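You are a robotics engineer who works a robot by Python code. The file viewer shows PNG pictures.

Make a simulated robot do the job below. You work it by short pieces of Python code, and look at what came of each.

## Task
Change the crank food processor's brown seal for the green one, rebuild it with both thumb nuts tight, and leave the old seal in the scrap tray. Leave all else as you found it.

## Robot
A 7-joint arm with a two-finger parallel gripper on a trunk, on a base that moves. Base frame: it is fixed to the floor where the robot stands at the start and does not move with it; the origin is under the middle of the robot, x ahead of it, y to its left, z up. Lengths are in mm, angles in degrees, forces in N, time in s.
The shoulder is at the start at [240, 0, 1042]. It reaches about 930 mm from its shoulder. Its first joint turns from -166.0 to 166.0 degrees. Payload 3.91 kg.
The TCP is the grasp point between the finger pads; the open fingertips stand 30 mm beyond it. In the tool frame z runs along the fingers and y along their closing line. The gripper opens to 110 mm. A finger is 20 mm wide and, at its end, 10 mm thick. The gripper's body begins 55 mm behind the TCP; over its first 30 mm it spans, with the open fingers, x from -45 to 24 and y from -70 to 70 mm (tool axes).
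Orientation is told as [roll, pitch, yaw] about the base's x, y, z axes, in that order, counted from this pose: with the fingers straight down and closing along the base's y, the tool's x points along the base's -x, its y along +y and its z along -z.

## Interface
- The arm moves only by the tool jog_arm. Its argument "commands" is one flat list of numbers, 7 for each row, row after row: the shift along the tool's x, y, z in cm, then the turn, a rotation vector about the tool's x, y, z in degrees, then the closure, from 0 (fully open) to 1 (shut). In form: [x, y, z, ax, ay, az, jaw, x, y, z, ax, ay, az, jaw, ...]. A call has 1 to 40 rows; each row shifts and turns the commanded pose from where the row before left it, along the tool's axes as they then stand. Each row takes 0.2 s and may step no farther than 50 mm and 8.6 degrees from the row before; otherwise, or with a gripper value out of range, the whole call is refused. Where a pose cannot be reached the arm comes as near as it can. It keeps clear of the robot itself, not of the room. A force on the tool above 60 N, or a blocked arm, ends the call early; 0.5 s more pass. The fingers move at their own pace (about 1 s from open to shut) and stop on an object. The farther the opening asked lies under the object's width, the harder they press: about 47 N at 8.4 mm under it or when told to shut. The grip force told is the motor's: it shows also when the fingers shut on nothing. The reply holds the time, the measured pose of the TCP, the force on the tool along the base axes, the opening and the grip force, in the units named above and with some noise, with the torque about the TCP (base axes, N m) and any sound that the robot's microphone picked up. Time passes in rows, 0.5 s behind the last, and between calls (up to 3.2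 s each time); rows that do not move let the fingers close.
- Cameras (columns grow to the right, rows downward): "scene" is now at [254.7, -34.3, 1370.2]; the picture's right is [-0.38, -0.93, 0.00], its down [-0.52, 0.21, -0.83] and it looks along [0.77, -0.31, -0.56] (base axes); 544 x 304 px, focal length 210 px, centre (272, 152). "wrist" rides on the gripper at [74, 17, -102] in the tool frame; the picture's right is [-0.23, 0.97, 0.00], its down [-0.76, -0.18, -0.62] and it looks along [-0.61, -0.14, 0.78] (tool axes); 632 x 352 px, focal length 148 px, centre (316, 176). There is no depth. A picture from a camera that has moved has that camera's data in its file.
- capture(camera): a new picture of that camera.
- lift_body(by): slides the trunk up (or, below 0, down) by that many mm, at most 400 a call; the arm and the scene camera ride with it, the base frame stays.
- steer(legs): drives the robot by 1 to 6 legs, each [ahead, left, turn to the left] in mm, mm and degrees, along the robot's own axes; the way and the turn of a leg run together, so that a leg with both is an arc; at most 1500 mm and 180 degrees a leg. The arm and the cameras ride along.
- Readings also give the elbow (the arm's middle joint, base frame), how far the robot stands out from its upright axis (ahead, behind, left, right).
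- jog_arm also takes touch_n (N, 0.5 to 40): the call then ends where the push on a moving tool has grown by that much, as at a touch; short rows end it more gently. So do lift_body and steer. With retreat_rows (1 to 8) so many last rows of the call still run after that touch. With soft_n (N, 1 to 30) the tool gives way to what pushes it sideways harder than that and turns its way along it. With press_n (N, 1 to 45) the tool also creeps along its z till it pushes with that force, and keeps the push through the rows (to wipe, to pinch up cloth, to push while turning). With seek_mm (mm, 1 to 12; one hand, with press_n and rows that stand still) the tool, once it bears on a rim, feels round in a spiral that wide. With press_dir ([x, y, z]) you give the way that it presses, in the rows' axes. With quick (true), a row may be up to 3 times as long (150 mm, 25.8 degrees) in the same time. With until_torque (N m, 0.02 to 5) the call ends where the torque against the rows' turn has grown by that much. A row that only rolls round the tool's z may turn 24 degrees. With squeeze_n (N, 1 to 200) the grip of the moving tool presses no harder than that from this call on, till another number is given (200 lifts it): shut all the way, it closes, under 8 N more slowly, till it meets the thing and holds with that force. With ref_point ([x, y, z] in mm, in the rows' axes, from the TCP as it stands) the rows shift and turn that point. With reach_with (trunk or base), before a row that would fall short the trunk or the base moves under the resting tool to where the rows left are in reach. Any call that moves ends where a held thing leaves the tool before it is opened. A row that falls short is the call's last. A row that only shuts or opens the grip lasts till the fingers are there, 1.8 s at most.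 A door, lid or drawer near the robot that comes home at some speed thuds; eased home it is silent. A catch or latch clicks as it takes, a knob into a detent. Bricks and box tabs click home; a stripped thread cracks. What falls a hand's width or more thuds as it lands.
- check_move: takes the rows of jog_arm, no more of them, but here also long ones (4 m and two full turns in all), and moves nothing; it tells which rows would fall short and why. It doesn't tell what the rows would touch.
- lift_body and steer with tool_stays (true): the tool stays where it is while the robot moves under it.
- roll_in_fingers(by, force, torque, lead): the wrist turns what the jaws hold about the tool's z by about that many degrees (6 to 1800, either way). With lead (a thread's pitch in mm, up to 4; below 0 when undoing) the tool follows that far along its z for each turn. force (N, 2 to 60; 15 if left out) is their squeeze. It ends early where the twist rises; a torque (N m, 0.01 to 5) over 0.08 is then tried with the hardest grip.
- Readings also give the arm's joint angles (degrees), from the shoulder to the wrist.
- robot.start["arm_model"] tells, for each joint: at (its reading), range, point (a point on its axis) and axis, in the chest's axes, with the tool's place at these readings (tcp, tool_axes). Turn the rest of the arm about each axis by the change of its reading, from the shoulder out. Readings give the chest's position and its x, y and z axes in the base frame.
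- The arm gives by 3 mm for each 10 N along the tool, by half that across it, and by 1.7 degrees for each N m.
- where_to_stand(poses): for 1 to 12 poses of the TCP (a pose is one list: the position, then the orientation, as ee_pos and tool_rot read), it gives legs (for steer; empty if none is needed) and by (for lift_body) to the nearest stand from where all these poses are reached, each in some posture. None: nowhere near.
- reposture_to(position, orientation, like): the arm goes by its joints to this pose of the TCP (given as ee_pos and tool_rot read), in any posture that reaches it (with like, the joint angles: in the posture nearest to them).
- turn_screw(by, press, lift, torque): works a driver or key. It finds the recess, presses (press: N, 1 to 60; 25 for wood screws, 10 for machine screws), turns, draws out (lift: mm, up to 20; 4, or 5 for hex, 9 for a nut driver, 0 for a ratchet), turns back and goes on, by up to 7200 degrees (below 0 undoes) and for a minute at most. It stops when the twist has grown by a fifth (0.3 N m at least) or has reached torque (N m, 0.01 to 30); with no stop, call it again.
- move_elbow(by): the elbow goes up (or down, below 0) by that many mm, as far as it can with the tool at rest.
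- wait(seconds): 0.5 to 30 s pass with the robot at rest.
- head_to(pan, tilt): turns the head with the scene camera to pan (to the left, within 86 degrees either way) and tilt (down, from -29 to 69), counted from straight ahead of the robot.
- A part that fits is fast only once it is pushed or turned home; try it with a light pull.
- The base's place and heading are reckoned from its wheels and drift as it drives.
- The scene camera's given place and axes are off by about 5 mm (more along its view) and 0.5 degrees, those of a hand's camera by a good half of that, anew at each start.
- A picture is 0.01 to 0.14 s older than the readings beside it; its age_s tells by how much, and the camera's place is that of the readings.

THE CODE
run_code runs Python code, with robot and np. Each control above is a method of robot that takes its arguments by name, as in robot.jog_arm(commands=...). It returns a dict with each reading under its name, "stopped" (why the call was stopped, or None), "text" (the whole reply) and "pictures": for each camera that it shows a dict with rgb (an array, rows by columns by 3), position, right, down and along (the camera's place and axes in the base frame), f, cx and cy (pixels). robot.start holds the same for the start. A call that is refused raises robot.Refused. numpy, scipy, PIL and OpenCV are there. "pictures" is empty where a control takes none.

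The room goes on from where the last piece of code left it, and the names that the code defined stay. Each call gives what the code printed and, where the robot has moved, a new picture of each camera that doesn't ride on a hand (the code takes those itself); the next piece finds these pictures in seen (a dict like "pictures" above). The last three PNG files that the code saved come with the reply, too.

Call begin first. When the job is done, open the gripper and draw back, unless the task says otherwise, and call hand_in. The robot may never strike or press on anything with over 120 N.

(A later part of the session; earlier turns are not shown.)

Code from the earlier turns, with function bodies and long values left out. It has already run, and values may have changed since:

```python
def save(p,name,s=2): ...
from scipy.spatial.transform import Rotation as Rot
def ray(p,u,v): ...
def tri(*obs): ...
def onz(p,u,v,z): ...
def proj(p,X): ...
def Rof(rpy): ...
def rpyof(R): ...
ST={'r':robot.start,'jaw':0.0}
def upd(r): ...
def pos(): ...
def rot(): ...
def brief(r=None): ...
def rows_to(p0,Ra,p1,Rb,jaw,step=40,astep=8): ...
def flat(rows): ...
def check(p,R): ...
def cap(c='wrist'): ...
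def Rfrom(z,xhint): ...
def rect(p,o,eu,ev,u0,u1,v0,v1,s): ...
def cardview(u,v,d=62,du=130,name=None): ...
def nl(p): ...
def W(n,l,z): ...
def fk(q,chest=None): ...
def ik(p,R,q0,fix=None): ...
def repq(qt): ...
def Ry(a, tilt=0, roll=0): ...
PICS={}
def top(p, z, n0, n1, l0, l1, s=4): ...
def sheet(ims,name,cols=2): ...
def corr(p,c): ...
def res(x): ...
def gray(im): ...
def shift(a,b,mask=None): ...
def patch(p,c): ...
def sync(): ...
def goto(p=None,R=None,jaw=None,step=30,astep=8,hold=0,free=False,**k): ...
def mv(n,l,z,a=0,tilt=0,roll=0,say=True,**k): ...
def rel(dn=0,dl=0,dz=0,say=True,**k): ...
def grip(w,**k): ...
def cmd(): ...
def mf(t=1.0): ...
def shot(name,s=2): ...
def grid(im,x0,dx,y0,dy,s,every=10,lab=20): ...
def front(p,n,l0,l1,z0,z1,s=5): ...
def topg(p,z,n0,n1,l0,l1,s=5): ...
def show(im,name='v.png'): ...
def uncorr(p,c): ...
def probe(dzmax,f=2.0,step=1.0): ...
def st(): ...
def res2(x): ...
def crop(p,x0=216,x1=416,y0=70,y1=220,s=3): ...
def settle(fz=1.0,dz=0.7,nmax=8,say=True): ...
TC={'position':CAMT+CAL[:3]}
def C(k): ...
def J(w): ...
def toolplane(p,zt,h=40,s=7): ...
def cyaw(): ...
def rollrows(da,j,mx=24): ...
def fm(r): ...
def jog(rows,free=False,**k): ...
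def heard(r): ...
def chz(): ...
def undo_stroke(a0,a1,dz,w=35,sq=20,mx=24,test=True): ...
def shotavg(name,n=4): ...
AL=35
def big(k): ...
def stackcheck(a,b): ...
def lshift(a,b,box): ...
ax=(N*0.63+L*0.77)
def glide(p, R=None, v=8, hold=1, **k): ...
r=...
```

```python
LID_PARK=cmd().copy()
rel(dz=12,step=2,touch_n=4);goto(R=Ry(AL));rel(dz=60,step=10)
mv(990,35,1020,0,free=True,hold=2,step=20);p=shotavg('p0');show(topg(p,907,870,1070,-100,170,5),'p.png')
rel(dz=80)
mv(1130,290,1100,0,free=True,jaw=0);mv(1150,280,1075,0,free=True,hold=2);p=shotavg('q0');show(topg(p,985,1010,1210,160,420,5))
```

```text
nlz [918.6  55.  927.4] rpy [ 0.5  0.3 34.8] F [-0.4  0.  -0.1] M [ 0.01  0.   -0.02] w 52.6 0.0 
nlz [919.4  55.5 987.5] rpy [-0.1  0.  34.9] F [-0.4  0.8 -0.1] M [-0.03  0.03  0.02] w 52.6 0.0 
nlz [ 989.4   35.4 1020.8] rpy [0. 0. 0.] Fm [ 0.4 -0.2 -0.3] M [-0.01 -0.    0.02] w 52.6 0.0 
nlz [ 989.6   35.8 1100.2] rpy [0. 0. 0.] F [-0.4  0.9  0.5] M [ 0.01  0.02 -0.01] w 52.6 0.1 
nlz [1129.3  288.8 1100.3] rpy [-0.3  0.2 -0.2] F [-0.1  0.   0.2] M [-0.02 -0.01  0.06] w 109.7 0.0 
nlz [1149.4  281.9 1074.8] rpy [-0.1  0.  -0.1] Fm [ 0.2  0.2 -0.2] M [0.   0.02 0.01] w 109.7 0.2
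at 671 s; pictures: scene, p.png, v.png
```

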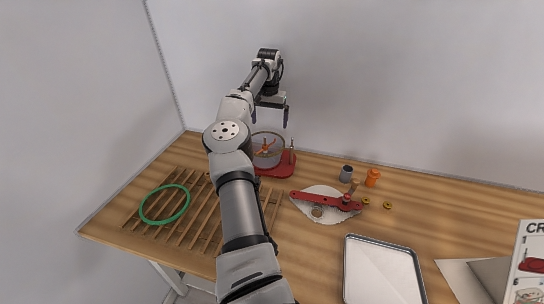

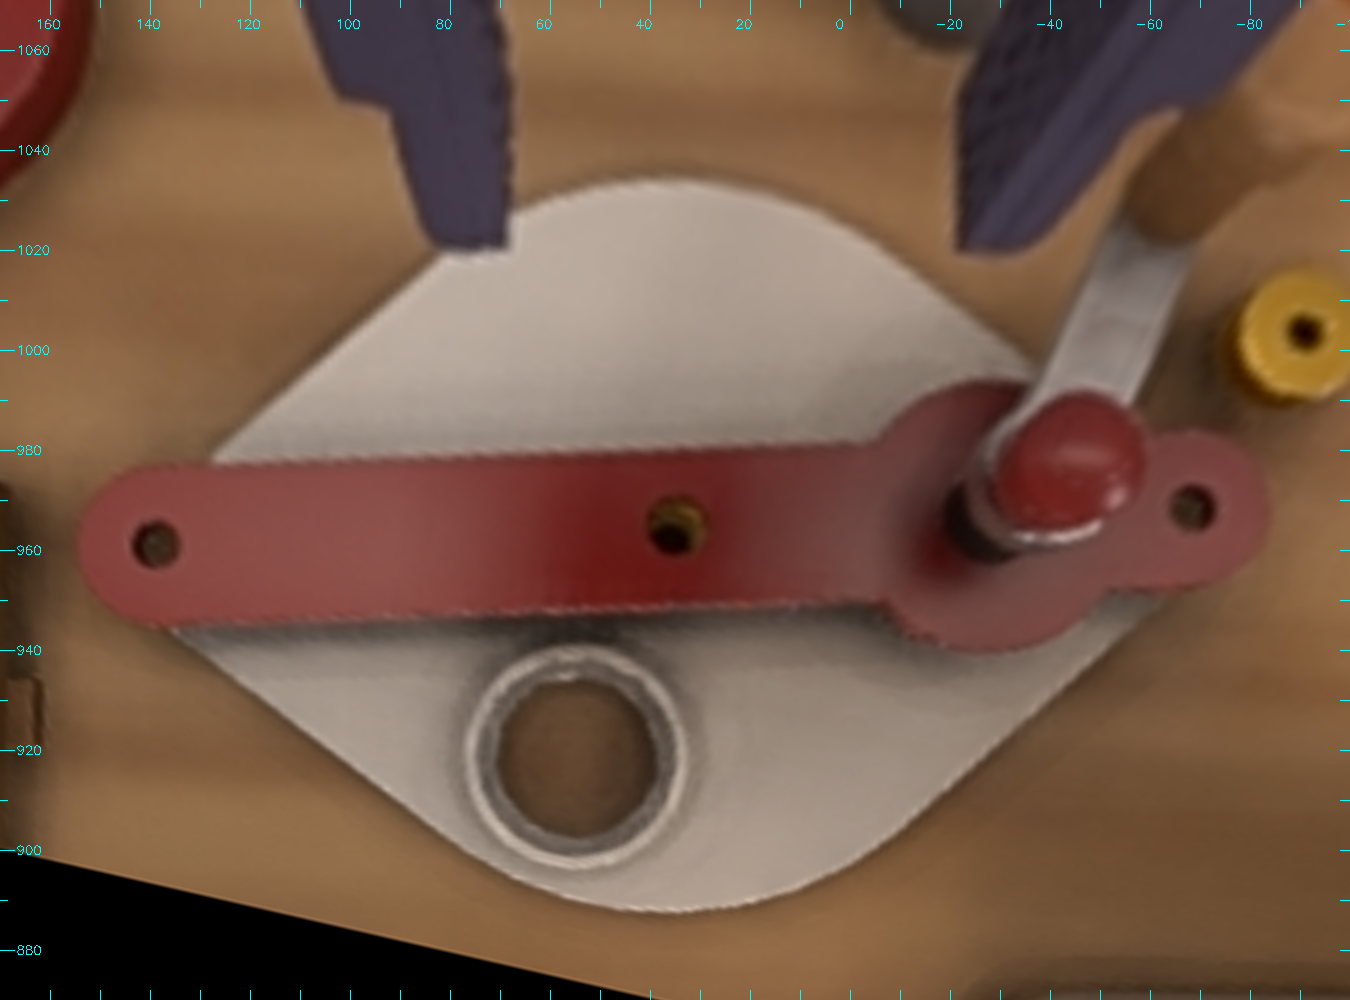

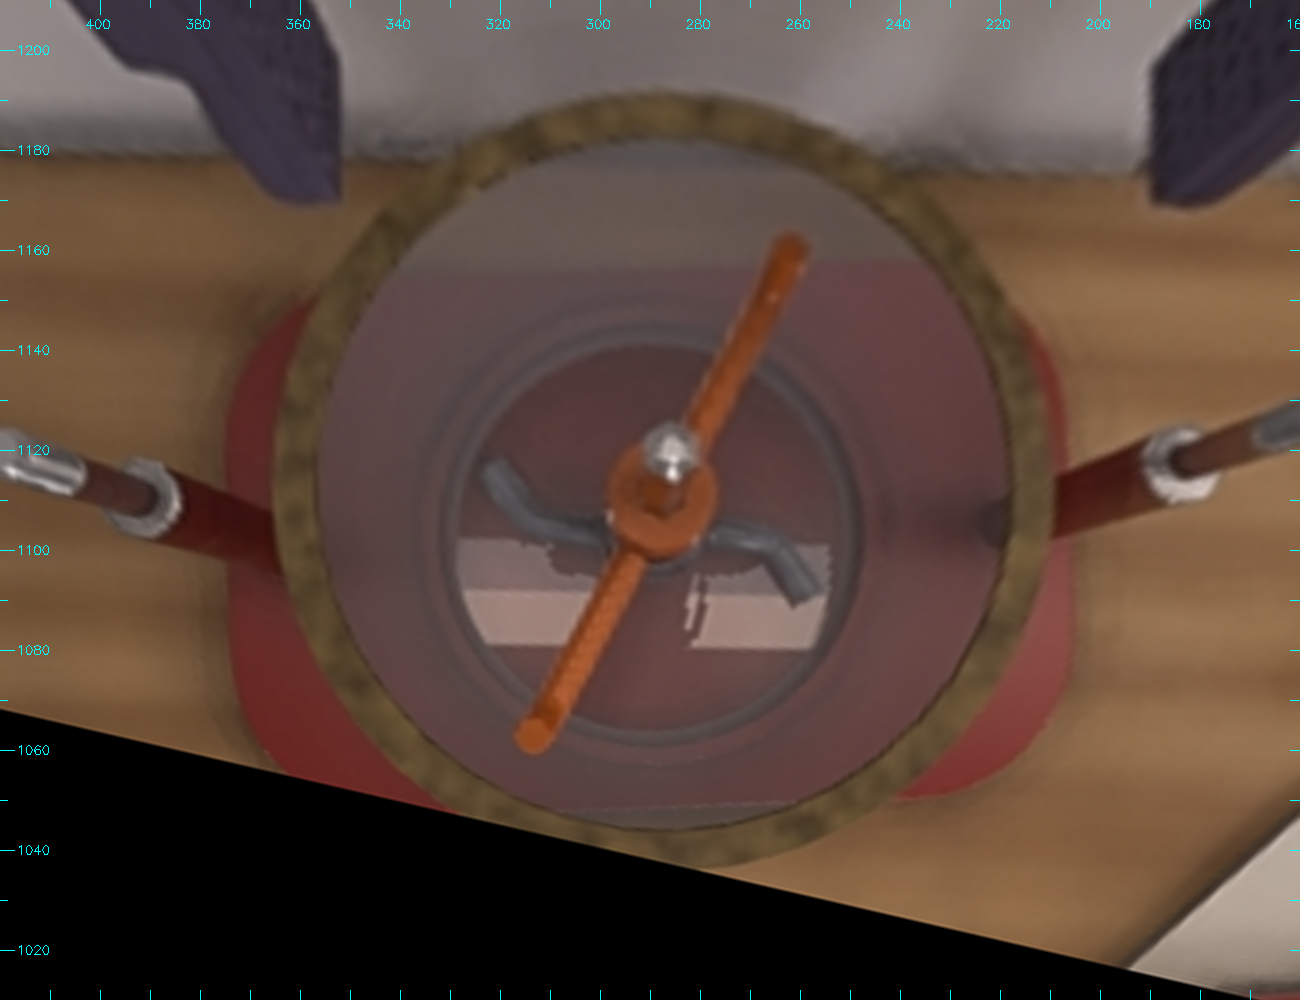

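```python
mv(1060,250,1085,0,free=True);mv(1010,260,1040,0,45,hold=2);p=shotavg('q1')
a=crop(p,176,456,40,220,4)
mv(980,300,1085,0,0,free=True)
check(W(860,548,1010),Ry(0));check(W(815,474,940),Ry(0));check(W(760,500,940),Ry(-45))
show(a)
```

```text
nlz [1060.9  250.4 1084.9] rpy [ 0.  -0.1 -0.1] F [ 0.5  0.4 -1.3] M [ 0.02 -0.01  0.  ] w 109.7 0.0 
nlz [1009.2  259.1 1041.9] rpy [  0.2 -45.2  -0.2] Fm [-0.  -0.1 -0.1] M [ 0.   -0.03  0.  ] w 109.7 0.0 
nlz [ 980.   299.9 1087.1] rpy [ 0.2  0.  -0.2] F [ 0.  -0.1  1.2] M [ 0.   -0.03  0.  ] w 109.7 0.1 
every row is in reach
every row is in reach
every row is in reach
at 676 s; pictures: scene, v.png
```

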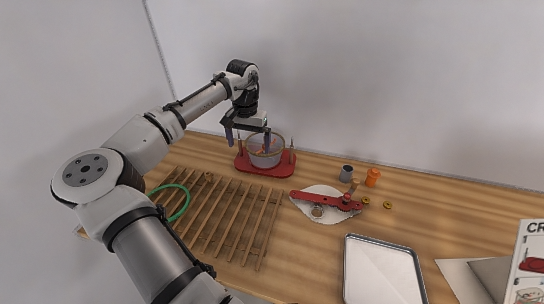

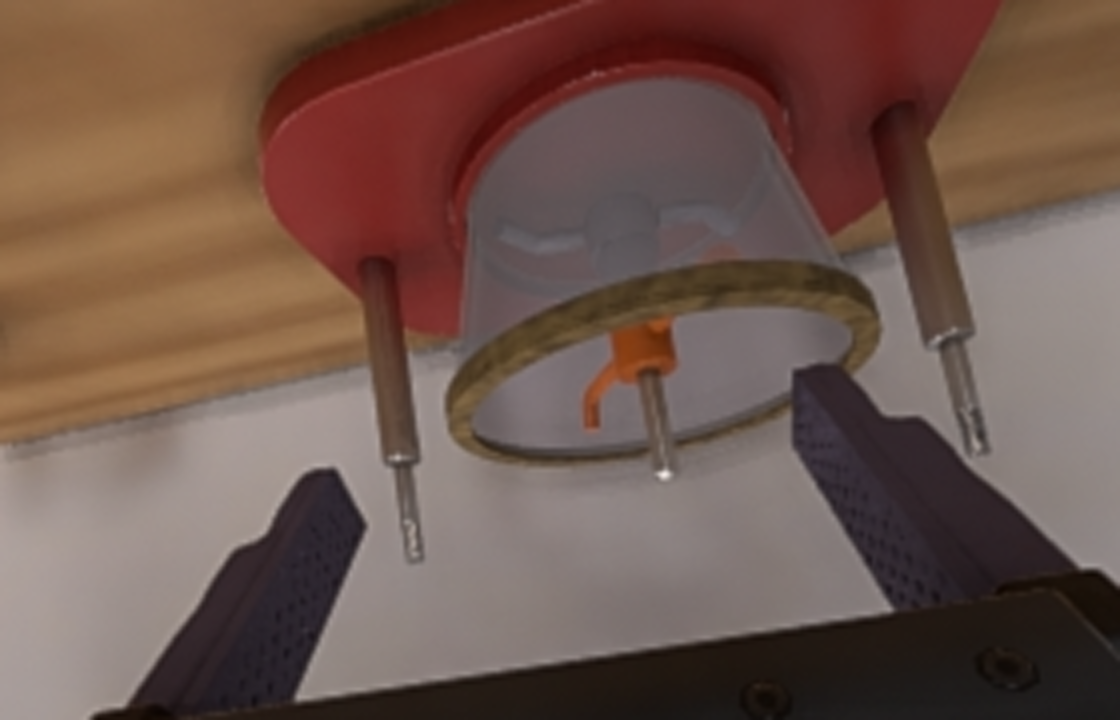

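```python
SC=np.array([1113.2,289.0]);u45=np.array([-1,-1])/2**.5;SG=SC+u45*74
mv(*SG,1085,-45,free=True);grip(0,squeeze_n=20)
mv(*SG,1024,-45,free=True,hold=2);probe(14)
rel(dz=10,say=False);grip(26);jog([[0]*6+[J(26)]]*2)
p=shotavg('s0');print(cmd())
sheet([crop(p,176,456,40,220,2.5),toolplane(p,cmd()[2]-985.3,35,8)],'s.png',2)
```

```text
nlz [1060.9  236.8 1085.1] rpy [  0.1   0.  -44.9] F [ 0.4  0.2 -0.1] M [ 0.03 -0.03  0.02] w 109.7 0.1 
nlz [1061.   236.8 1085. ] rpy [  0.1   0.1 -44.9] Fm [-0.1  0.1  0.1] M [-0.    0.03  0.03] w 0.0 36.6 
nlz [1060.3  237.7 1022.9] rpy [  0.1   0.1 -44.9] Fm [ 0.1  0.1 -0.4] M [-0.02  0.04 -0.03] w 0.0 36.3 
nlz [1062.2  237.4 1015.1] rpy [  0.1   0.  -44.9] F [-0.5  0.4  0.4] M [ 0.02 -0.   -0.02] w 0.0 36.4 ["stopped in row 10: the force on the tool changed by as much as was asked; the commanded pose now lies on the row's line, as far along as the tool got"]
touch: TCP z 1015.1 tip 985.1 F 0.2
nlz [1060.8  237.5 1025.1] rpy [  0.1   0.  -44.9] Fm [ 0.   0.1 -0. ] M [-0.01  0.   -0.01] w 25.7 0.0 
[1060.7  236.9 1025.1]
at 690 s; pictures: scene, s.png
```

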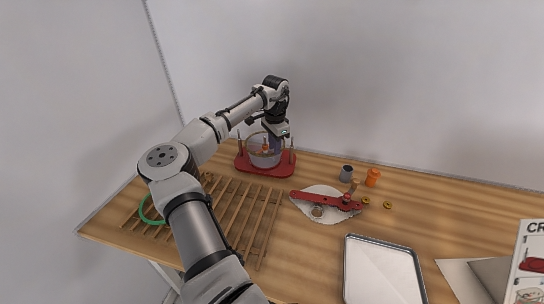

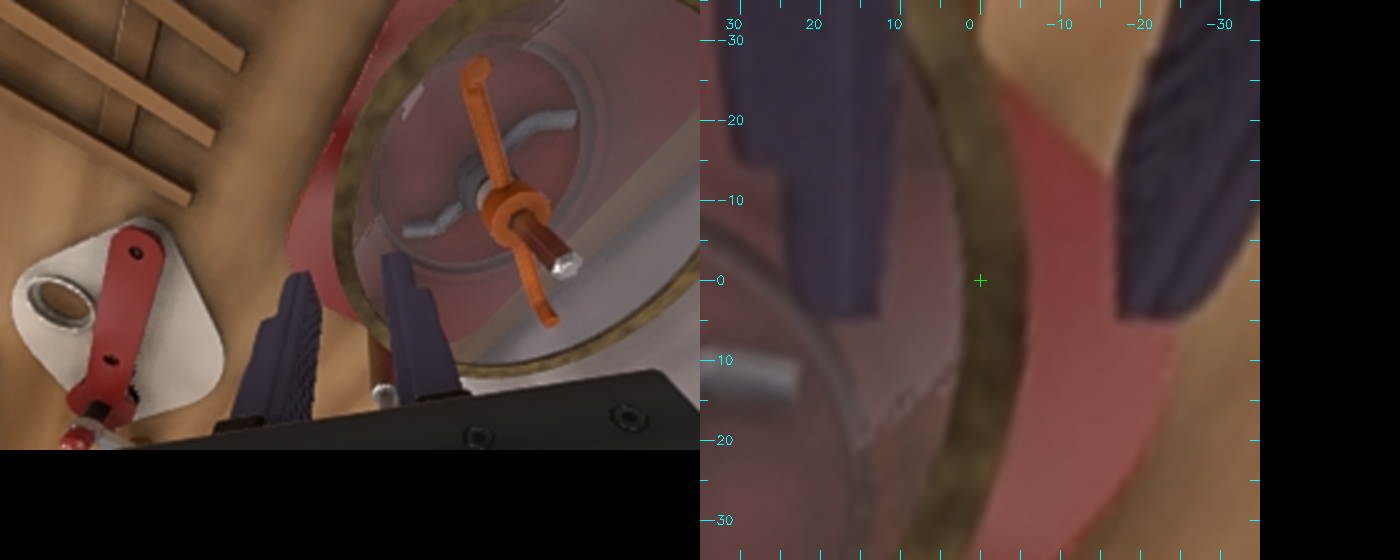

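```python
SG=SG+u45*0.8
mv(*SG,1010.6,-45,step=2,touch_n=2,jaw=J(20),hold=2)
shotavg('s1');grip(0,squeeze_n=15);print(mf());shotavg('s2')
for i in range(4):
    r=rel(dz=1,hold=3)
    if fm(r)[2]<-9: break
shotavg('s3')
def big2(k): return crop(PICS[k],236,476,30,210,2.7)
sheet([big2(k) for k in('s2','s3')],'s.png',2)
```

```text
nlz [1060.5  235.9 1011.7] rpy [  0.1   0.1 -45. ] Fm [-0.1 -0.3  0.2] M [ 0.03 -0.01 -0.01] w 24.2 0.1 
nlz [1062.   236.  1011.5] rpy [  0.4   0.2 -44.9] Fm [0.5 0.4 0.4] M [ 0.03 -0.02  0.01] w 7.8 27.8 
[1.  1.1 0.1]
nlz [1062.1  236.1 1012. ] rpy [  0.3   0.  -44.9] Fm [0.9 1.3 0. ] M [ 0.   -0.03 -0.01] w 7.7 27.7 
nlz [1061.1  236.4 1014. ] rpy [  0.3   0.  -44.9] Fm [ 0.3  0.5 -0.4] M [-0.01  0.03 -0.02] w 7.7 27.7 
nlz [1060.3  236.3 1014.8] rpy [  0.3   0.  -44.9] Fm [-0.4  0.1 -0.2] M [-0.03  0.02  0.04] w 7.7 27.4 
nlz [1060.6  236.5 1014. ] rpy [  0.3   0.  -44.9] Fm [-0.1  0.  -0.3] M [-0.01  0.02  0.03] w 7.7 27.3
at 698 s; pictures: scene, s.png
```

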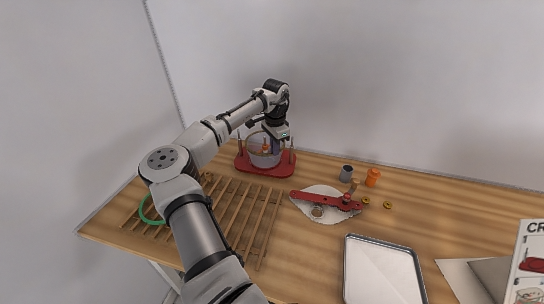

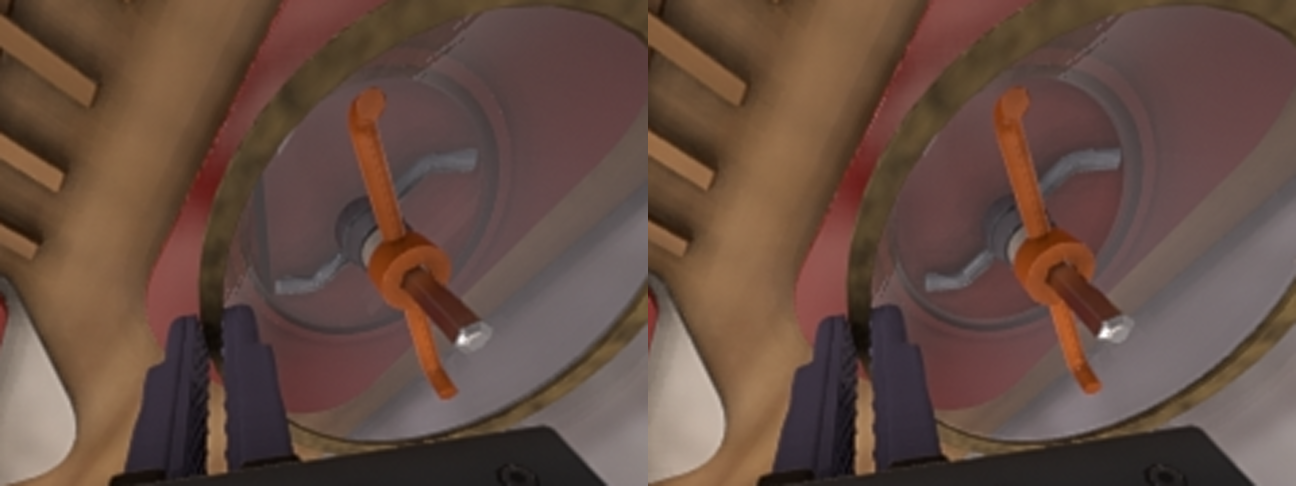

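```python
SEAL_SEAT=np.r_[SG,1010.6]
rel(dz=10,step=2,touch_n=3,hold=2);shotavg('s4',3);rel(dz=70,step=6,touch_n=3,hold=2);shotavg('s5',2)
glide(W(940,60,1100),Ry(0),v=15)
check(W(850,-120,1060),Ry(20))
glide(W(850,-120,1060),Ry(10),v=15,hold=2);p=shotavg('t0');print(ST['r']['joint angles'],nl(np.array(ST['r']['elbow'])))
sheet([big2(k) for k in('s4','s5')],'s.png',2);save(p,'w.png')
```

```text
nlz [1060.8  235.5 1025.2] rpy [  0.3   0.  -44.9] Fm [0.2 0.1 0. ] M [0.01 0.02 0.03] w 7.7 27.6 
nlz [1060.6  238.1 1094.2] rpy [  0.2   0.  -45. ] Fm [-0.5  0.1 -0.6] M [-0.01 -0.03  0.  ] w 7.7 27.6 
nlz [ 940.6   60.4 1100.8] rpy [ 0.1  0.1 -0.2] F [-0.   0.5  0.4] M [ 0.02 -0.02 -0.01] w 7.7 28.3 
every row is in reach
nlz [ 850.6 -119.4 1059.5] rpy [0.1 0.3 9.7] Fm [ 0.3 -0.3 -0.1] M [-0.03 -0.03  0.02] w 7.7 28.3 
[-33.8, 106.3, 82.5, 119.7, -108.1, -88.4, -96.2] [ 791.9  237.7 1263.9]
at 713 s; pictures: scene, s.png, w.png
```

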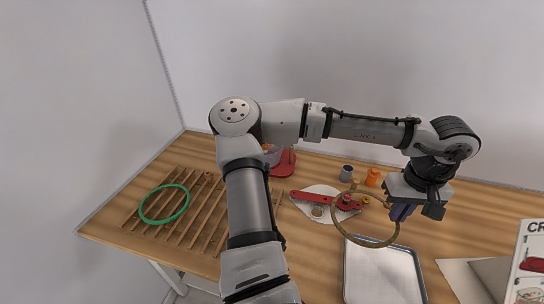

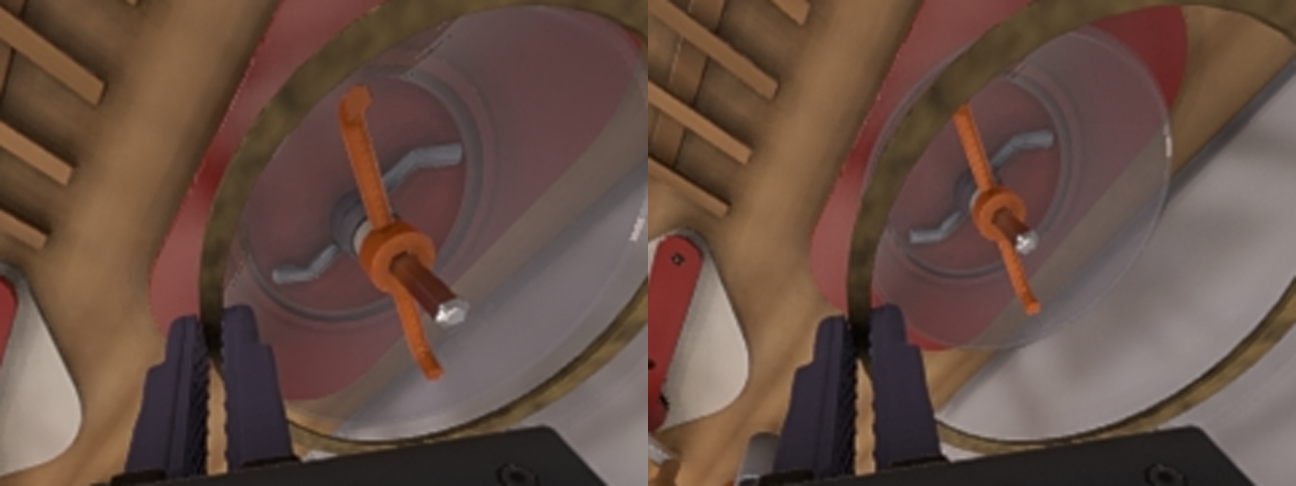

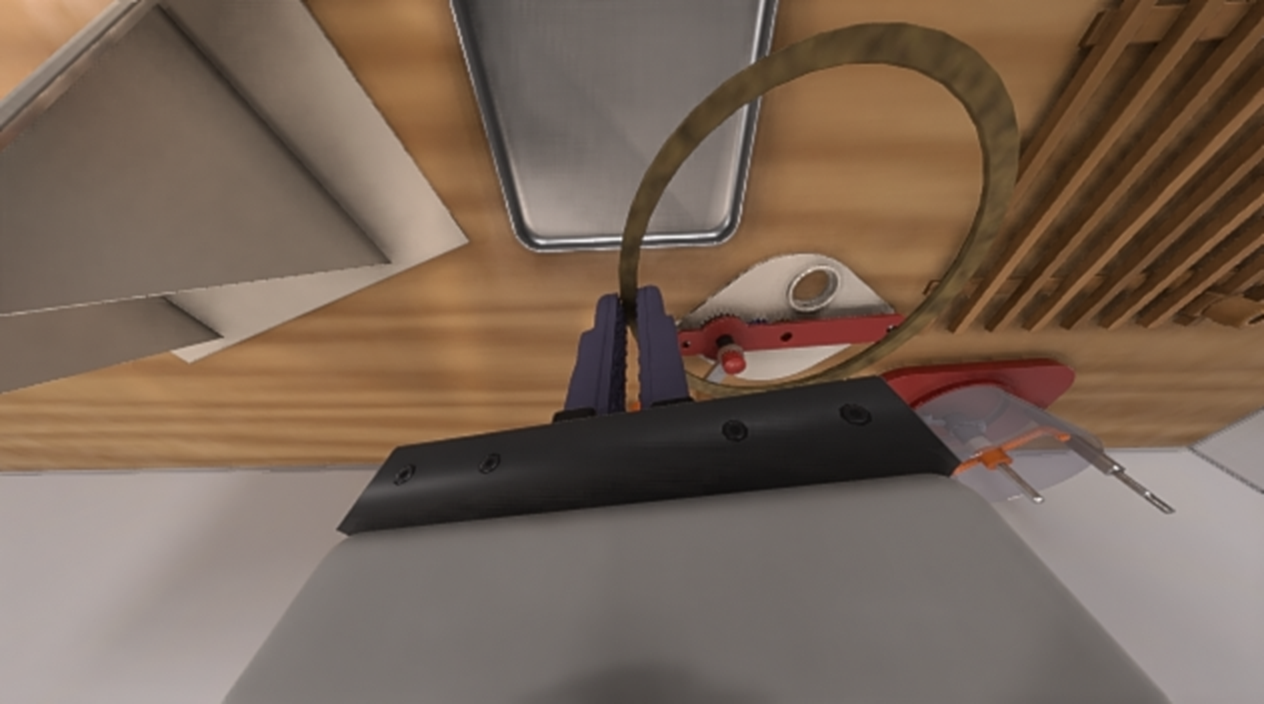

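```python
r0=PICS['r0']
print('far-left',[nl(tri((p,735/2,240/2),(r0,322/2,268/2))[0])],'far-right',nl(tri((p,521/2,247/2),(r0,203/2,292/2))[0]))
print('card foot',nl(onz(p,468/2,241/2,881)),nl(onz(p,300/2,0,881)))
sheet([topg(p,897,640,900,-240,20,2.5),topg(r0,897,640,900,-240,20,2.5)],'s.png',2)
```

```text
far-left [array([863.1, -30.9, 898.8])] far-right [ 860.2 -220.6  885.2]
card foot [ 856.2 -269.9  881. ] [ 707.9 -315.2  881. ]
at 713 s; pictures: s.png
```

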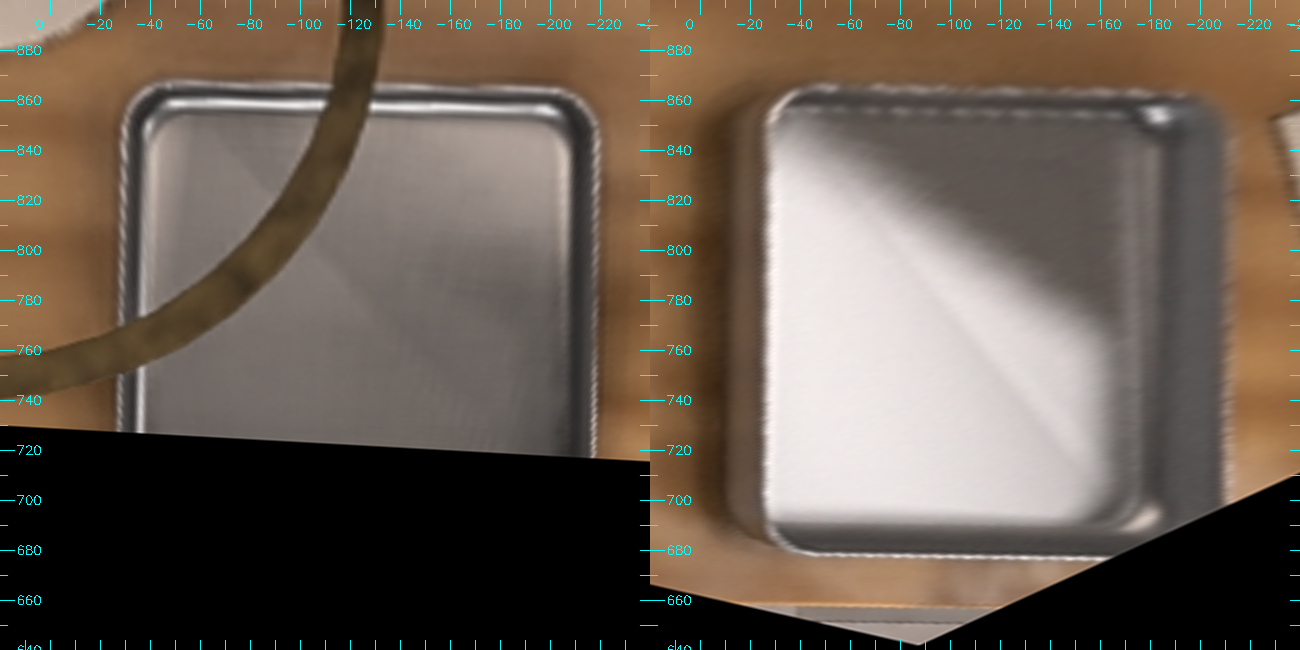

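```python
glide(W(823.7,-175.7,1020),Ry(45),v=10)
glide(W(823.7,-175.7,945),v=8,hold=2);p=shotavg('t1',2);show(topg(p,915,660,890,-240,0,3))
print(ST['r']['joint angles'],nl(np.array(ST['r']['elbow'])))
```

```text
nlz [ 822.7 -176.2 1021. ] rpy [-0.3 -0.2 44.8] F [-0.8  0.3 -1.1] M [ 0.01 -0.02  0.01] w 7.7 27.7 
nlz [ 823.6 -175.9  945.4] rpy [-0.2 -0.1 44.7] Fm [ 0.  -0.5 -0.2] M [-0.   -0.01  0.  ] w 7.7 27.7 
[-22.1, 103.2, 99.5, 121.1, -96.4, -75.2, -141.5] [ 830.7  173.8 1238.1]
at 719 s; pictures: scene, v.png
```

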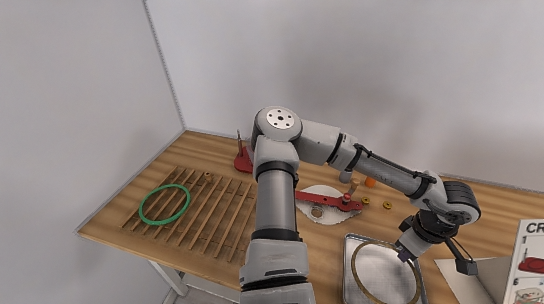

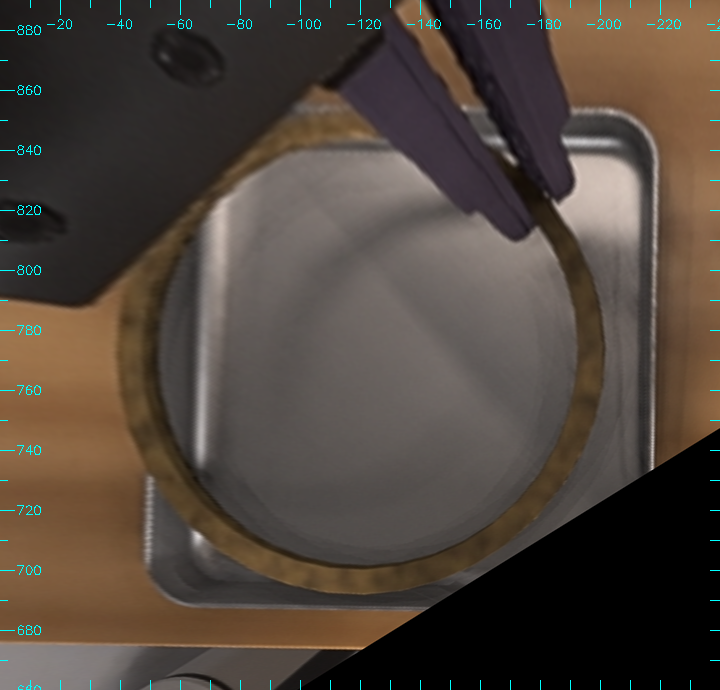

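```python
r=rel(dz=-34,step=1.5,touch_n=2)
if r['stopped'] and pos()[2]<920:
    settle(0.8,nmax=3)
    grip(17);rel(dz=25,step=4);rel(dz=100)
    mv(815,-140,1060,20,free=True,hold=2);p=shotavg('t2',2);show(topg(p,890,660,890,-240,0,3))
```

```text
nlz [ 823.2 -175.7  918. ] rpy [-0.2 -0.1 44.7] F [ 1.1 -0.7  0.8] M [-0.02 -0.02  0.01] w 7.7 28.2 ["stopped in row 20: the force on the tool changed by as much as was asked; the commanded pose now lies on the row's line, as far along as the tool got"]
  [ 823.7 -175.7  917.3] [-0.1  0.6  2.7]
nlz [ 824.6 -174.3  916.9] rpy [-0.3 -0.1 45.2] Fm [-0.   0.4  1.5] M [0.07 0.04 0.01] w 17.0 0.0 
nlz [ 824.  -174.6  943. ] rpy [-0.3 -0.1 45.2] F [-0.8  0.6  0.6] M [-0.03  0.02  0.04] w 17.0 0.1 
nlz [ 823.1 -174.8 1042.4] rpy [-0.4 -0.1 45.2] F [-0.6 -0.4 -0.4] M [-0.   -0.02  0.01] w 17.0 0.1 
nlz [ 815.1 -139.  1060.9] rpy [-0.1  0.2 19.8] Fm [0.2 0.3 0.3] M [ 0.   -0.01  0.  ] w 17.0 0.0
at 730 s; pictures: scene, v.png
```

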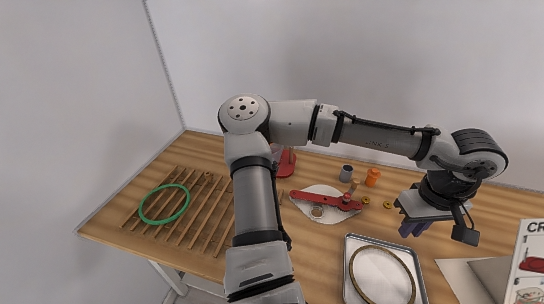

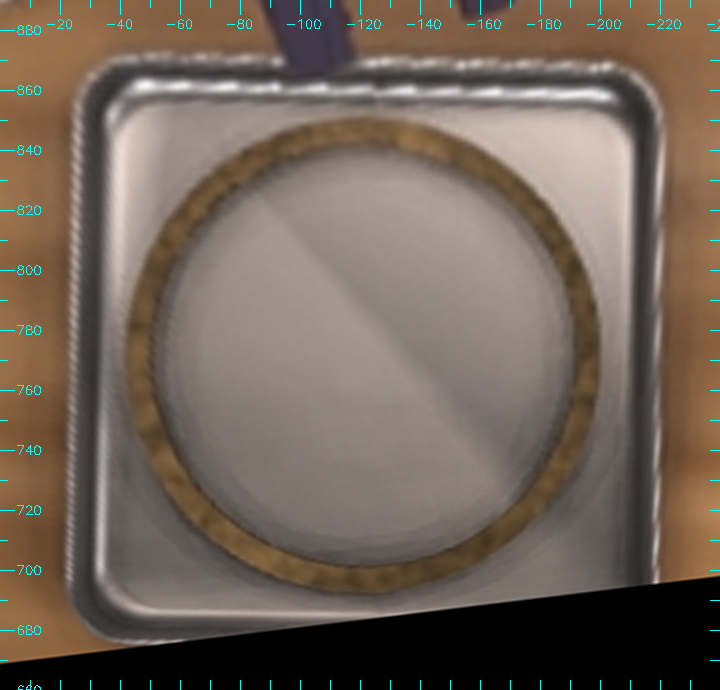

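```python
mv(900,100,1090,0,free=True);mv(880,380,1070,0,free=True);print(ST['r']['joint angles'],nl(np.array(ST['r']['elbow'])))
mv(860,500,1010,0,free=True,hold=2);print(ST['r']['joint angles'],nl(np.array(ST['r']['elbow'])));shotavg('u0',2)
mv(815,474,975,0,free=True,hold=2);print(ST['r']['joint angles'],nl(np.array(ST['r']['elbow'])));shotavg('u1',2)
sheet([topg(PICS[k],905,720,910,450,640,3.5) for k in('u0','u1')],'s.png',2)
```

```text
nlz [ 901.   100.6 1089.8] rpy [-0.2 -0.1 -0.2] F [ 0.1  0.3 -0.5] M [ 0.03  0.01 -0.02] w 17.0 0.0 
nlz [ 879.7  379.6 1069.7] rpy [0.  0.1 0.3] F [-0.3 -0.4  0.3] M [-0.    0.01  0.02] w 17.0 0.0 
[-89.2, 95.4, 78.0, 102.1, -97.9, -100.6, -14.1] [ 530.   429.1 1204.8]
nlz [ 859.3  500.4 1010.4] rpy [0.  0.1 0.3] Fm [ 0.2  0.7 -0.2] M [-0.03  0.01  0.03] w 17.0 0.0 
[-92.6, 91.0, 83.2, 88.0, -90.8, -96.9, 4.6] [ 506.1  438.5 1170.6]
nlz [816.2 473.9 976.1] rpy [ 0.2  0.  -0.1] Fm [-0.3  0.2  0.2] M [0.04 0.01 0.  ] w 17.0 0.1 
[-100.5, 88.3, 85.6, 100.3, -88.8, -94.6, 0.8] [ 457.6  434.5 1150.9]
at 738 s; pictures: scene, s.png
```

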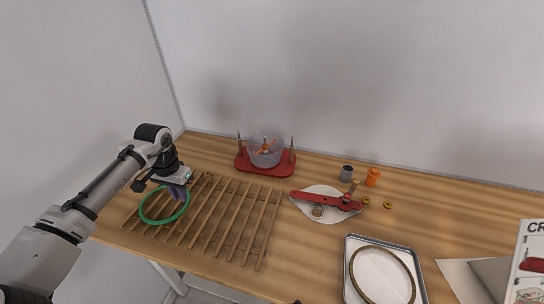

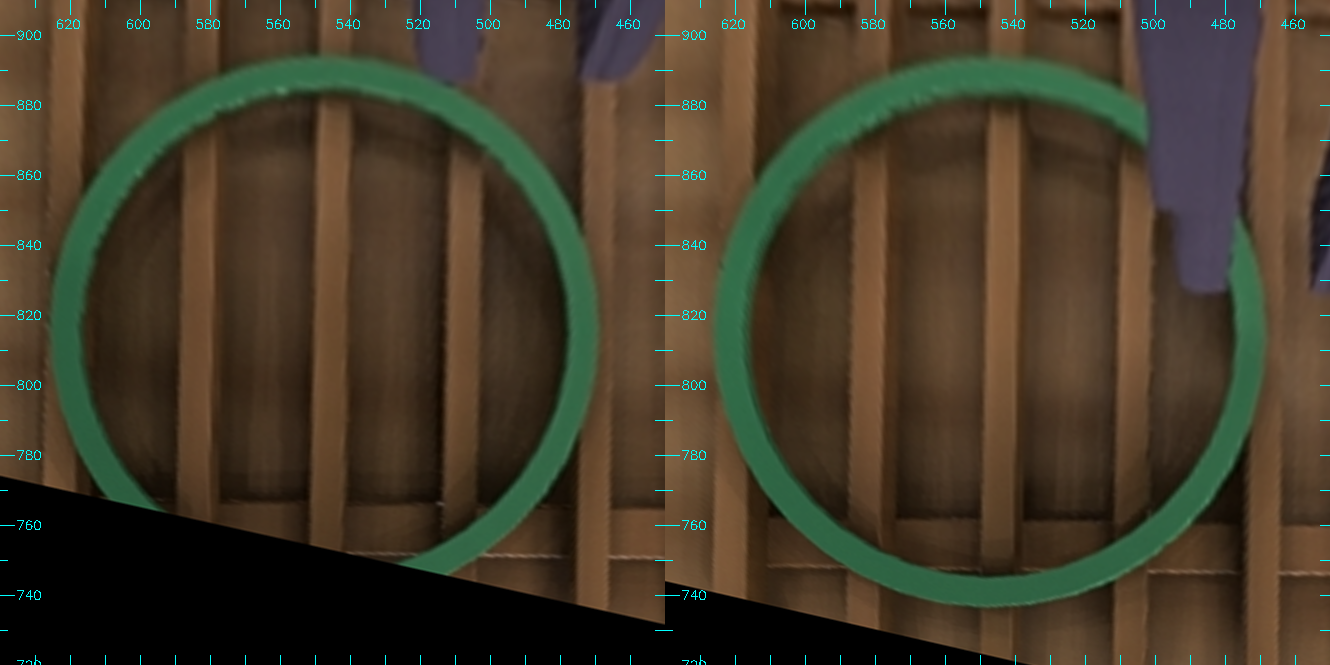

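```python
GG=np.array([815.4,547-74.6])
mv(*GG,946,0,free=True,jaw=1,hold=2);zt=probe(18)
rel(dz=8,say=False);grip(22);jog([[0]*6+[J(22)]]*2)
p=shotavg('u2',3);print(cmd())
sheet([toolplane(PICS['s0'],1025.1-985.1,35,8),toolplane(p,38,35,8)],'s.png',2)
```

```text
nlz [815.9 472.9 947.7] rpy [ 0.2  0.1 -0.1] Fm [ 0.2 -0.3 -0.4] M [ 0.    0.01 -0.04] w 0.1 12.2 
nlz [815.  471.9 933.9] rpy [ 0.2  0.1 -0.1] F [-1.  -0.6 -0.3] M [ 0.   -0.01  0.02] w 0.1 12.0 ["stopped in row 14: the force on the tool changed by as much as was asked; the commanded pose now lies on the row's line, as far along as the tool got"]
touch: TCP z 933.9 tip 903.9 F 0.3
nlz [814.8 472.  941.8] rpy [ 0.2  0.1 -0.1] Fm [-0.2 -0.1  0. ] M [-0.    0.03  0.01] w 22.0 0.1 
[815.5 472.5 941.9]
at 744 s; pictures: scene, s.png
```

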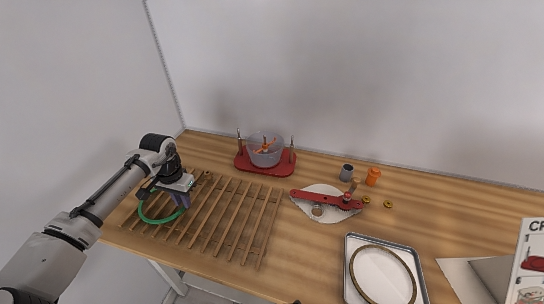

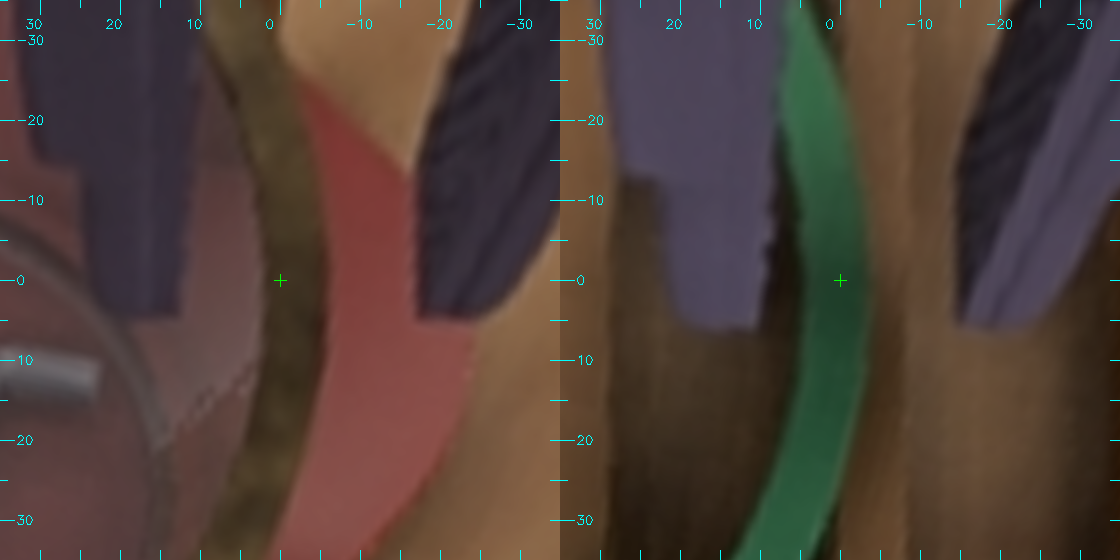

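```python
rel(0,1.5,0,say=False);rel(dz=929.2-cmd()[2],step=2,touch_n=2,hold=2)
grip(0,squeeze_n=15);print(mf());shotavg('u3',2)
rel(dz=10,step=2,touch_n=3,hold=2);rel(dz=60,step=8,hold=2);p=shotavg('u4',3)
def blend(a,b): 
    A=gray(PICS[a]['rgb']);B=gray(PICS[b]['rgb']);return np.dstack([A,B,B]).astype(np.uint8)
def ringfit(p,zt,col):
    T=dict(TC);T['rgb']=p['rgb']
    return grid(rect(T,np.array([0,0,zt]),np.array([0,-1.,0]),np.array([-1.,0,0]),-165,15,-90,90,3.5),165,-1,-90,1,3.5)
sheet([ringfit(PICS['t0'],25.5,0),ringfit(p,25.5,0)],'s.png',2)
```

```text
nlz [815.5 473.7 930.8] rpy [ 0.2  0.1 -0.1] Fm [-0.1  0.1  0. ] M [-0.    0.03 -0.01] w 22.0 0.0 
nlz [815.6 473.6 930.8] rpy [ 0.2  0.1 -0.1] Fm [ 0.2 -0.2 -0.1] M [-0.02 -0.01  0.02] w 7.9 18.0 
[-0.1  0.  -0.1]
nlz [815.9 473.8 941. ] rpy [ 0.2  0.1 -0.1] Fm [-0.2  0.3 -0.4] M [0.01 0.   0.02] w 7.6 18.1 
nlz [ 814.9  473.3 1000.1] rpy [ 0.1  0.1 -0.1] Fm [-0.   0.1 -0.5] M [-0.   -0.01  0.02] w 7.6 17.9
at 753 s; pictures: scene, s.png
```

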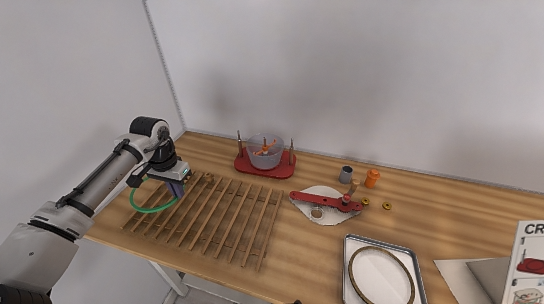

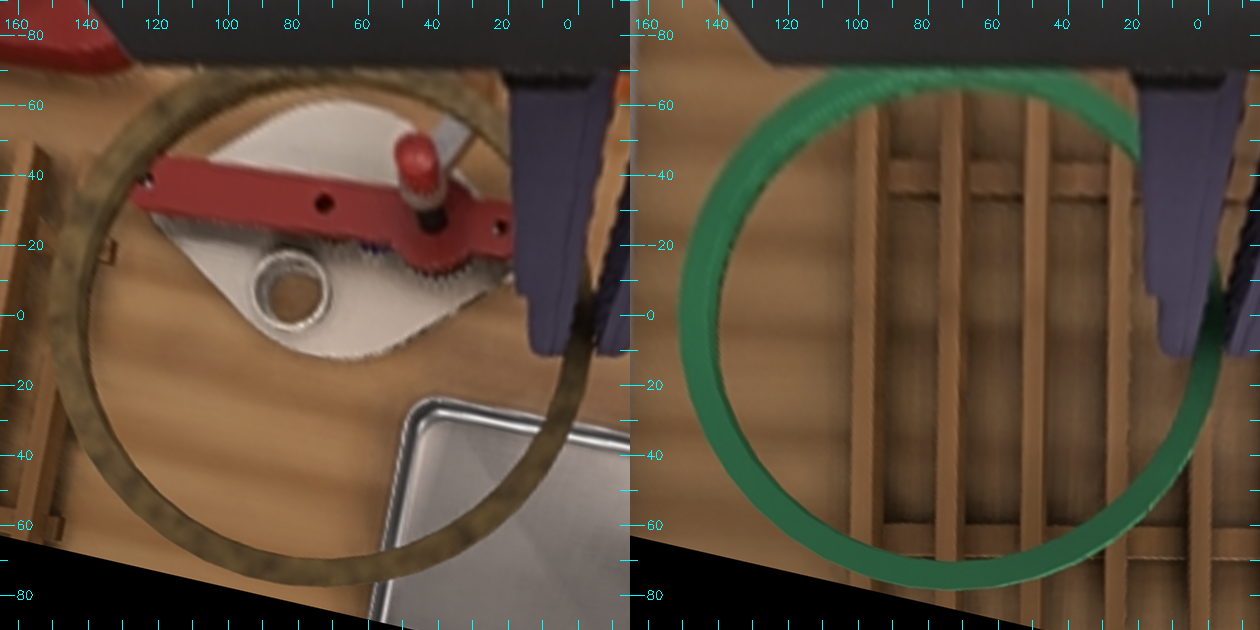

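```python
rel(dz=95,step=15)
glide(W(950,330,1095),Ry(-20),v=15)
GT=SG+np.array([0.85,-0.85])
glide(W(*GT,1094.6),Ry(-45),v=12,hold=2,free=True);shotavg('v0',2)
glide(W(*GT,1024.6),v=5,hold=3,touch_n=2);shotavg('v1',3)
print(lshift('s5','v0',(360,385,108,130)),lshift('s4','v1',(392,414,134,156)),lshift('s4','v1',(368,398,110,135)))
sheet([big2(k) for k in('s4','v1')],'s.png',2)
```

```text
nlz [ 815.4  474.9 1095. ] rpy [ 0.2  0.1 -0.1] F [-0.   0.5  0.1] M [-0.01  0.02  0.  ] w 7.6 17.7 
nlz [ 950.5  330.4 1097.2] rpy [  0.3   0.1 -19.6] F [-0.  -0.4 -0.7] M [-0.    0.01 -0.01] w 7.6 18.0 
nlz [1062.   236.4 1096.7] rpy [  0.2  -0.2 -45. ] Fm [-0.7  0.  -0.6] M [ 0.01 -0.02  0.  ] w 7.6 17.9 
nlz [1060.8  235.6 1025.5] rpy [  0.2  -0.2 -45. ] Fm [ 0.1 -0.1  0.2] M [0.   0.02 0.01] w 7.6 18.8 
([-0.57, -1.82], 0.99) ([-0.91, -1.04], 1.0) ([-0.5, -0.89], 0.99)
at 769 s; pictures: scene, s.png
```

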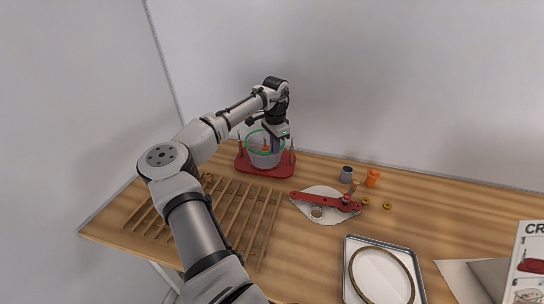

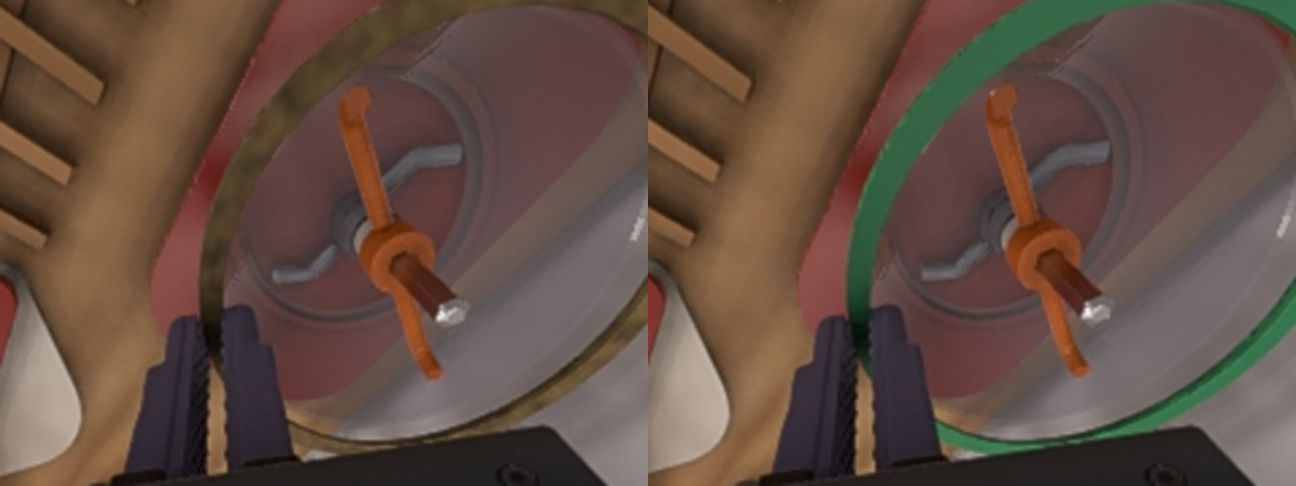

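```python
rel(dz=-5,step=1.5,touch_n=1.5,hold=3)
for i in range(14):
    r=rel(dz=-0.9,hold=3)
    if fm(r)[2]>1.0: break
print(cmd());shotavg('v2',3)
print(lshift('s2','v2',(400,422,142,164)))
sheet([big2(k) for k in('s2','v2')],'s.png',2)
```

```text
nlz [1060.7  235.7 1021.1] rpy [  0.2  -0.2 -45. ] Fm [ 0.2  0.1 -0.2] M [-0.02  0.04  0.01] w 7.6 17.9 
nlz [1061.1  235.3 1020.7] rpy [  0.2  -0.2 -45. ] Fm [-0.2  0.2 -0.1] M [0.02 0.01 0.  ] w 7.6 17.6 
nlz [1061.3  236.  1020.2] rpy [  0.2  -0.2 -45. ] Fm [ 0.1  0.2 -0.5] M [-0.01  0.02  0.02] w 7.6 18.1 
nlz [1061.1  235.6 1018.4] rpy [  0.2  -0.2 -45. ] Fm [-0.1  0.3 -0.2] M [-0.03 -0.04  0.02] w 7.6 18.4 
nlz [1061.1  235.6 1018.5] rpy [  0.2  -0.2 -45. ] Fm [ 0.2  0.1 -0.2] M [0.03 0.04 0.  ] w 7.6 18.1 
nlz [1061.1  235.2 1017.1] rpy [  0.2  -0.2 -45. ] Fm [ 0.1  0.3 -0.3] M [-0.02  0.02  0.  ] w 7.6 18.1 
nlz [1059.5  234.7 1015.6] rpy [  0.2  -0.2 -45. ] Fm [ 0.1 -0.1 -0.3] M [-0.02  0.01  0.  ] w 7.6 18.0 
nlz [1059.5  234.7 1015.6] rpy [  0.2  -0.2 -45. ] Fm [-0.2 -0.1 -0.6] M [0.03 0.04 0.05] w 7.6 18.2 
nlz [1061.7  235.  1015.4] rpy [  0.2  -0.2 -45. ] Fm [-0.1 -0.3 -0.2] M [-0.05  0.01  0.02] w 7.6 18.4 
nlz [1062.2  236.5 1013.9] rpy [  0.2  -0.2 -45. ] Fm [ 0.  -0.3 -0.2] M [0.   0.   0.02] w 7.8 18.0 
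nlz [1061.3  236.6 1012.9] rpy [  0.2  -0.2 -45. ] Fm [ 0.3 -0.   1.2] M [0.   0.01 0.  ] w 7.8 17.8 
[1061.2  235.3 1010.6]
([-0.27, -1.92], 1.0)
at 780 s; pictures: scene, s.png
```

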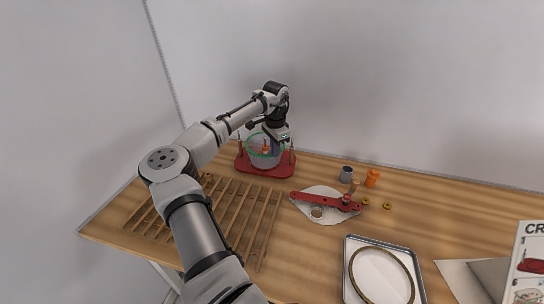

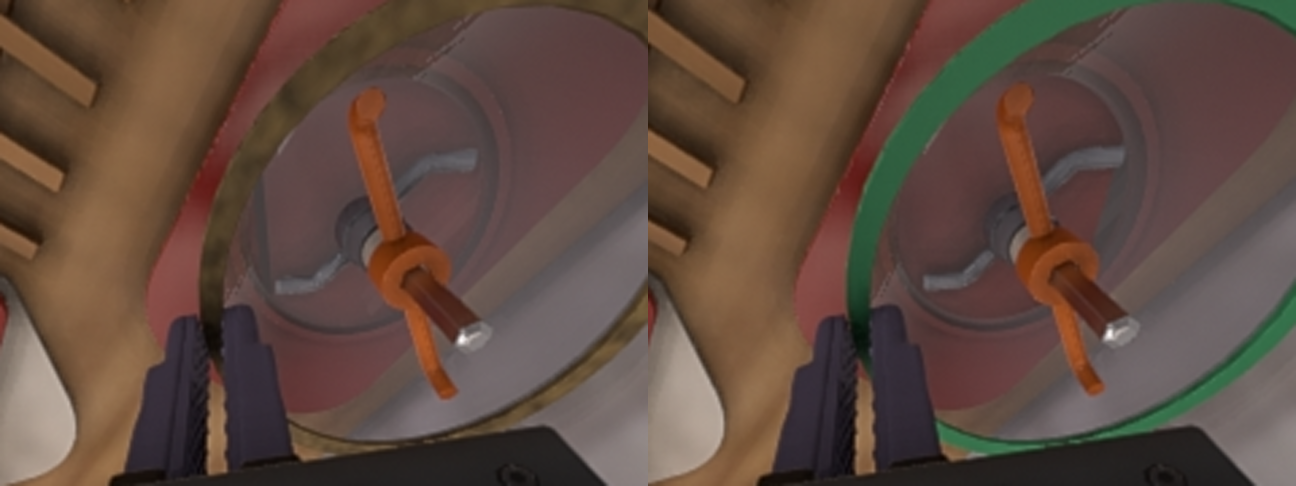

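```python
grip(20);rel(dz=15,step=3);rel(dz=60)
mv(1130,280,1085,0,free=True,jaw=0);mv(1150,280,1075,0,free=True,hold=3);p=shotavg('w0');a=topg(p,985,1020,1210,190,390,3.2);b=topg(PICS['q0'],985,1020,1210,190,390,3.2)
sheet([b,a],'s.png',2)
mv(1040,280,1095,0,free=True);mv(990,290,1075,0,70,free=True);mv(1010,280,1015,0,72,hold=2);print(nl(np.array(ST['r']['elbow'])))
p=shotavg('w1');print(nl(p['position']));show(front(p,1113,160,420,900,1040,5))
```

```text
nlz [1060.5  235.9 1011.9] rpy [  0.2  -0.1 -45. ] Fm [-0.1  0.1  1.1] M [0.   0.   0.04] w 19.8 0.0 
nlz [1059.9  235.6 1027.8] rpy [  0.2  -0.2 -45. ] F [0.2 0.3 0.4] M [ 0.01 -0.   -0.03] w 19.8 0.1 
nlz [1061.4  235.8 1087.7] rpy [  0.2  -0.2 -45. ] F [-0.9  0.2  0. ] M [-0.   -0.02  0.03] w 19.8 0.1 
nlz [1130.9  280.7 1085.9] rpy [0.  0.1 0.4] F [ 0.6  0.4 -1. ] M [ 0.03 -0.01 -0.02] w 109.9 0.0 
nlz [1150.   280.3 1076.1] rpy [0.  0.1 0.3] Fm [ 0.2  0.4 -0.1] M [0.   0.01 0.02] w 109.9 0.0 
nlz [1040.2  279.3 1095.6] rpy [ 0.4 -0.3 -0.2] F [-0.4  0.3 -0.3] M [-0.04  0.    0.01] w 109.9 0.0 
nlz [ 989.7  291.  1075.5] rpy [  0.8 -70.   -0.8] F [-0.7  0.   0.9] M [-0.    0.03  0.  ] w 109.9 0.1 
nlz [1009.4  279.6 1016.8] rpy [ -0.5 -72.3   0.6] Fm [ 0.2 -0.  -0.1] M [0.   0.   0.01] w 109.9 0.0 
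[484.6 392.8 990.4]
[895.8 294.5 978.7]
at 791 s; pictures: scene, s.png, v.png
```

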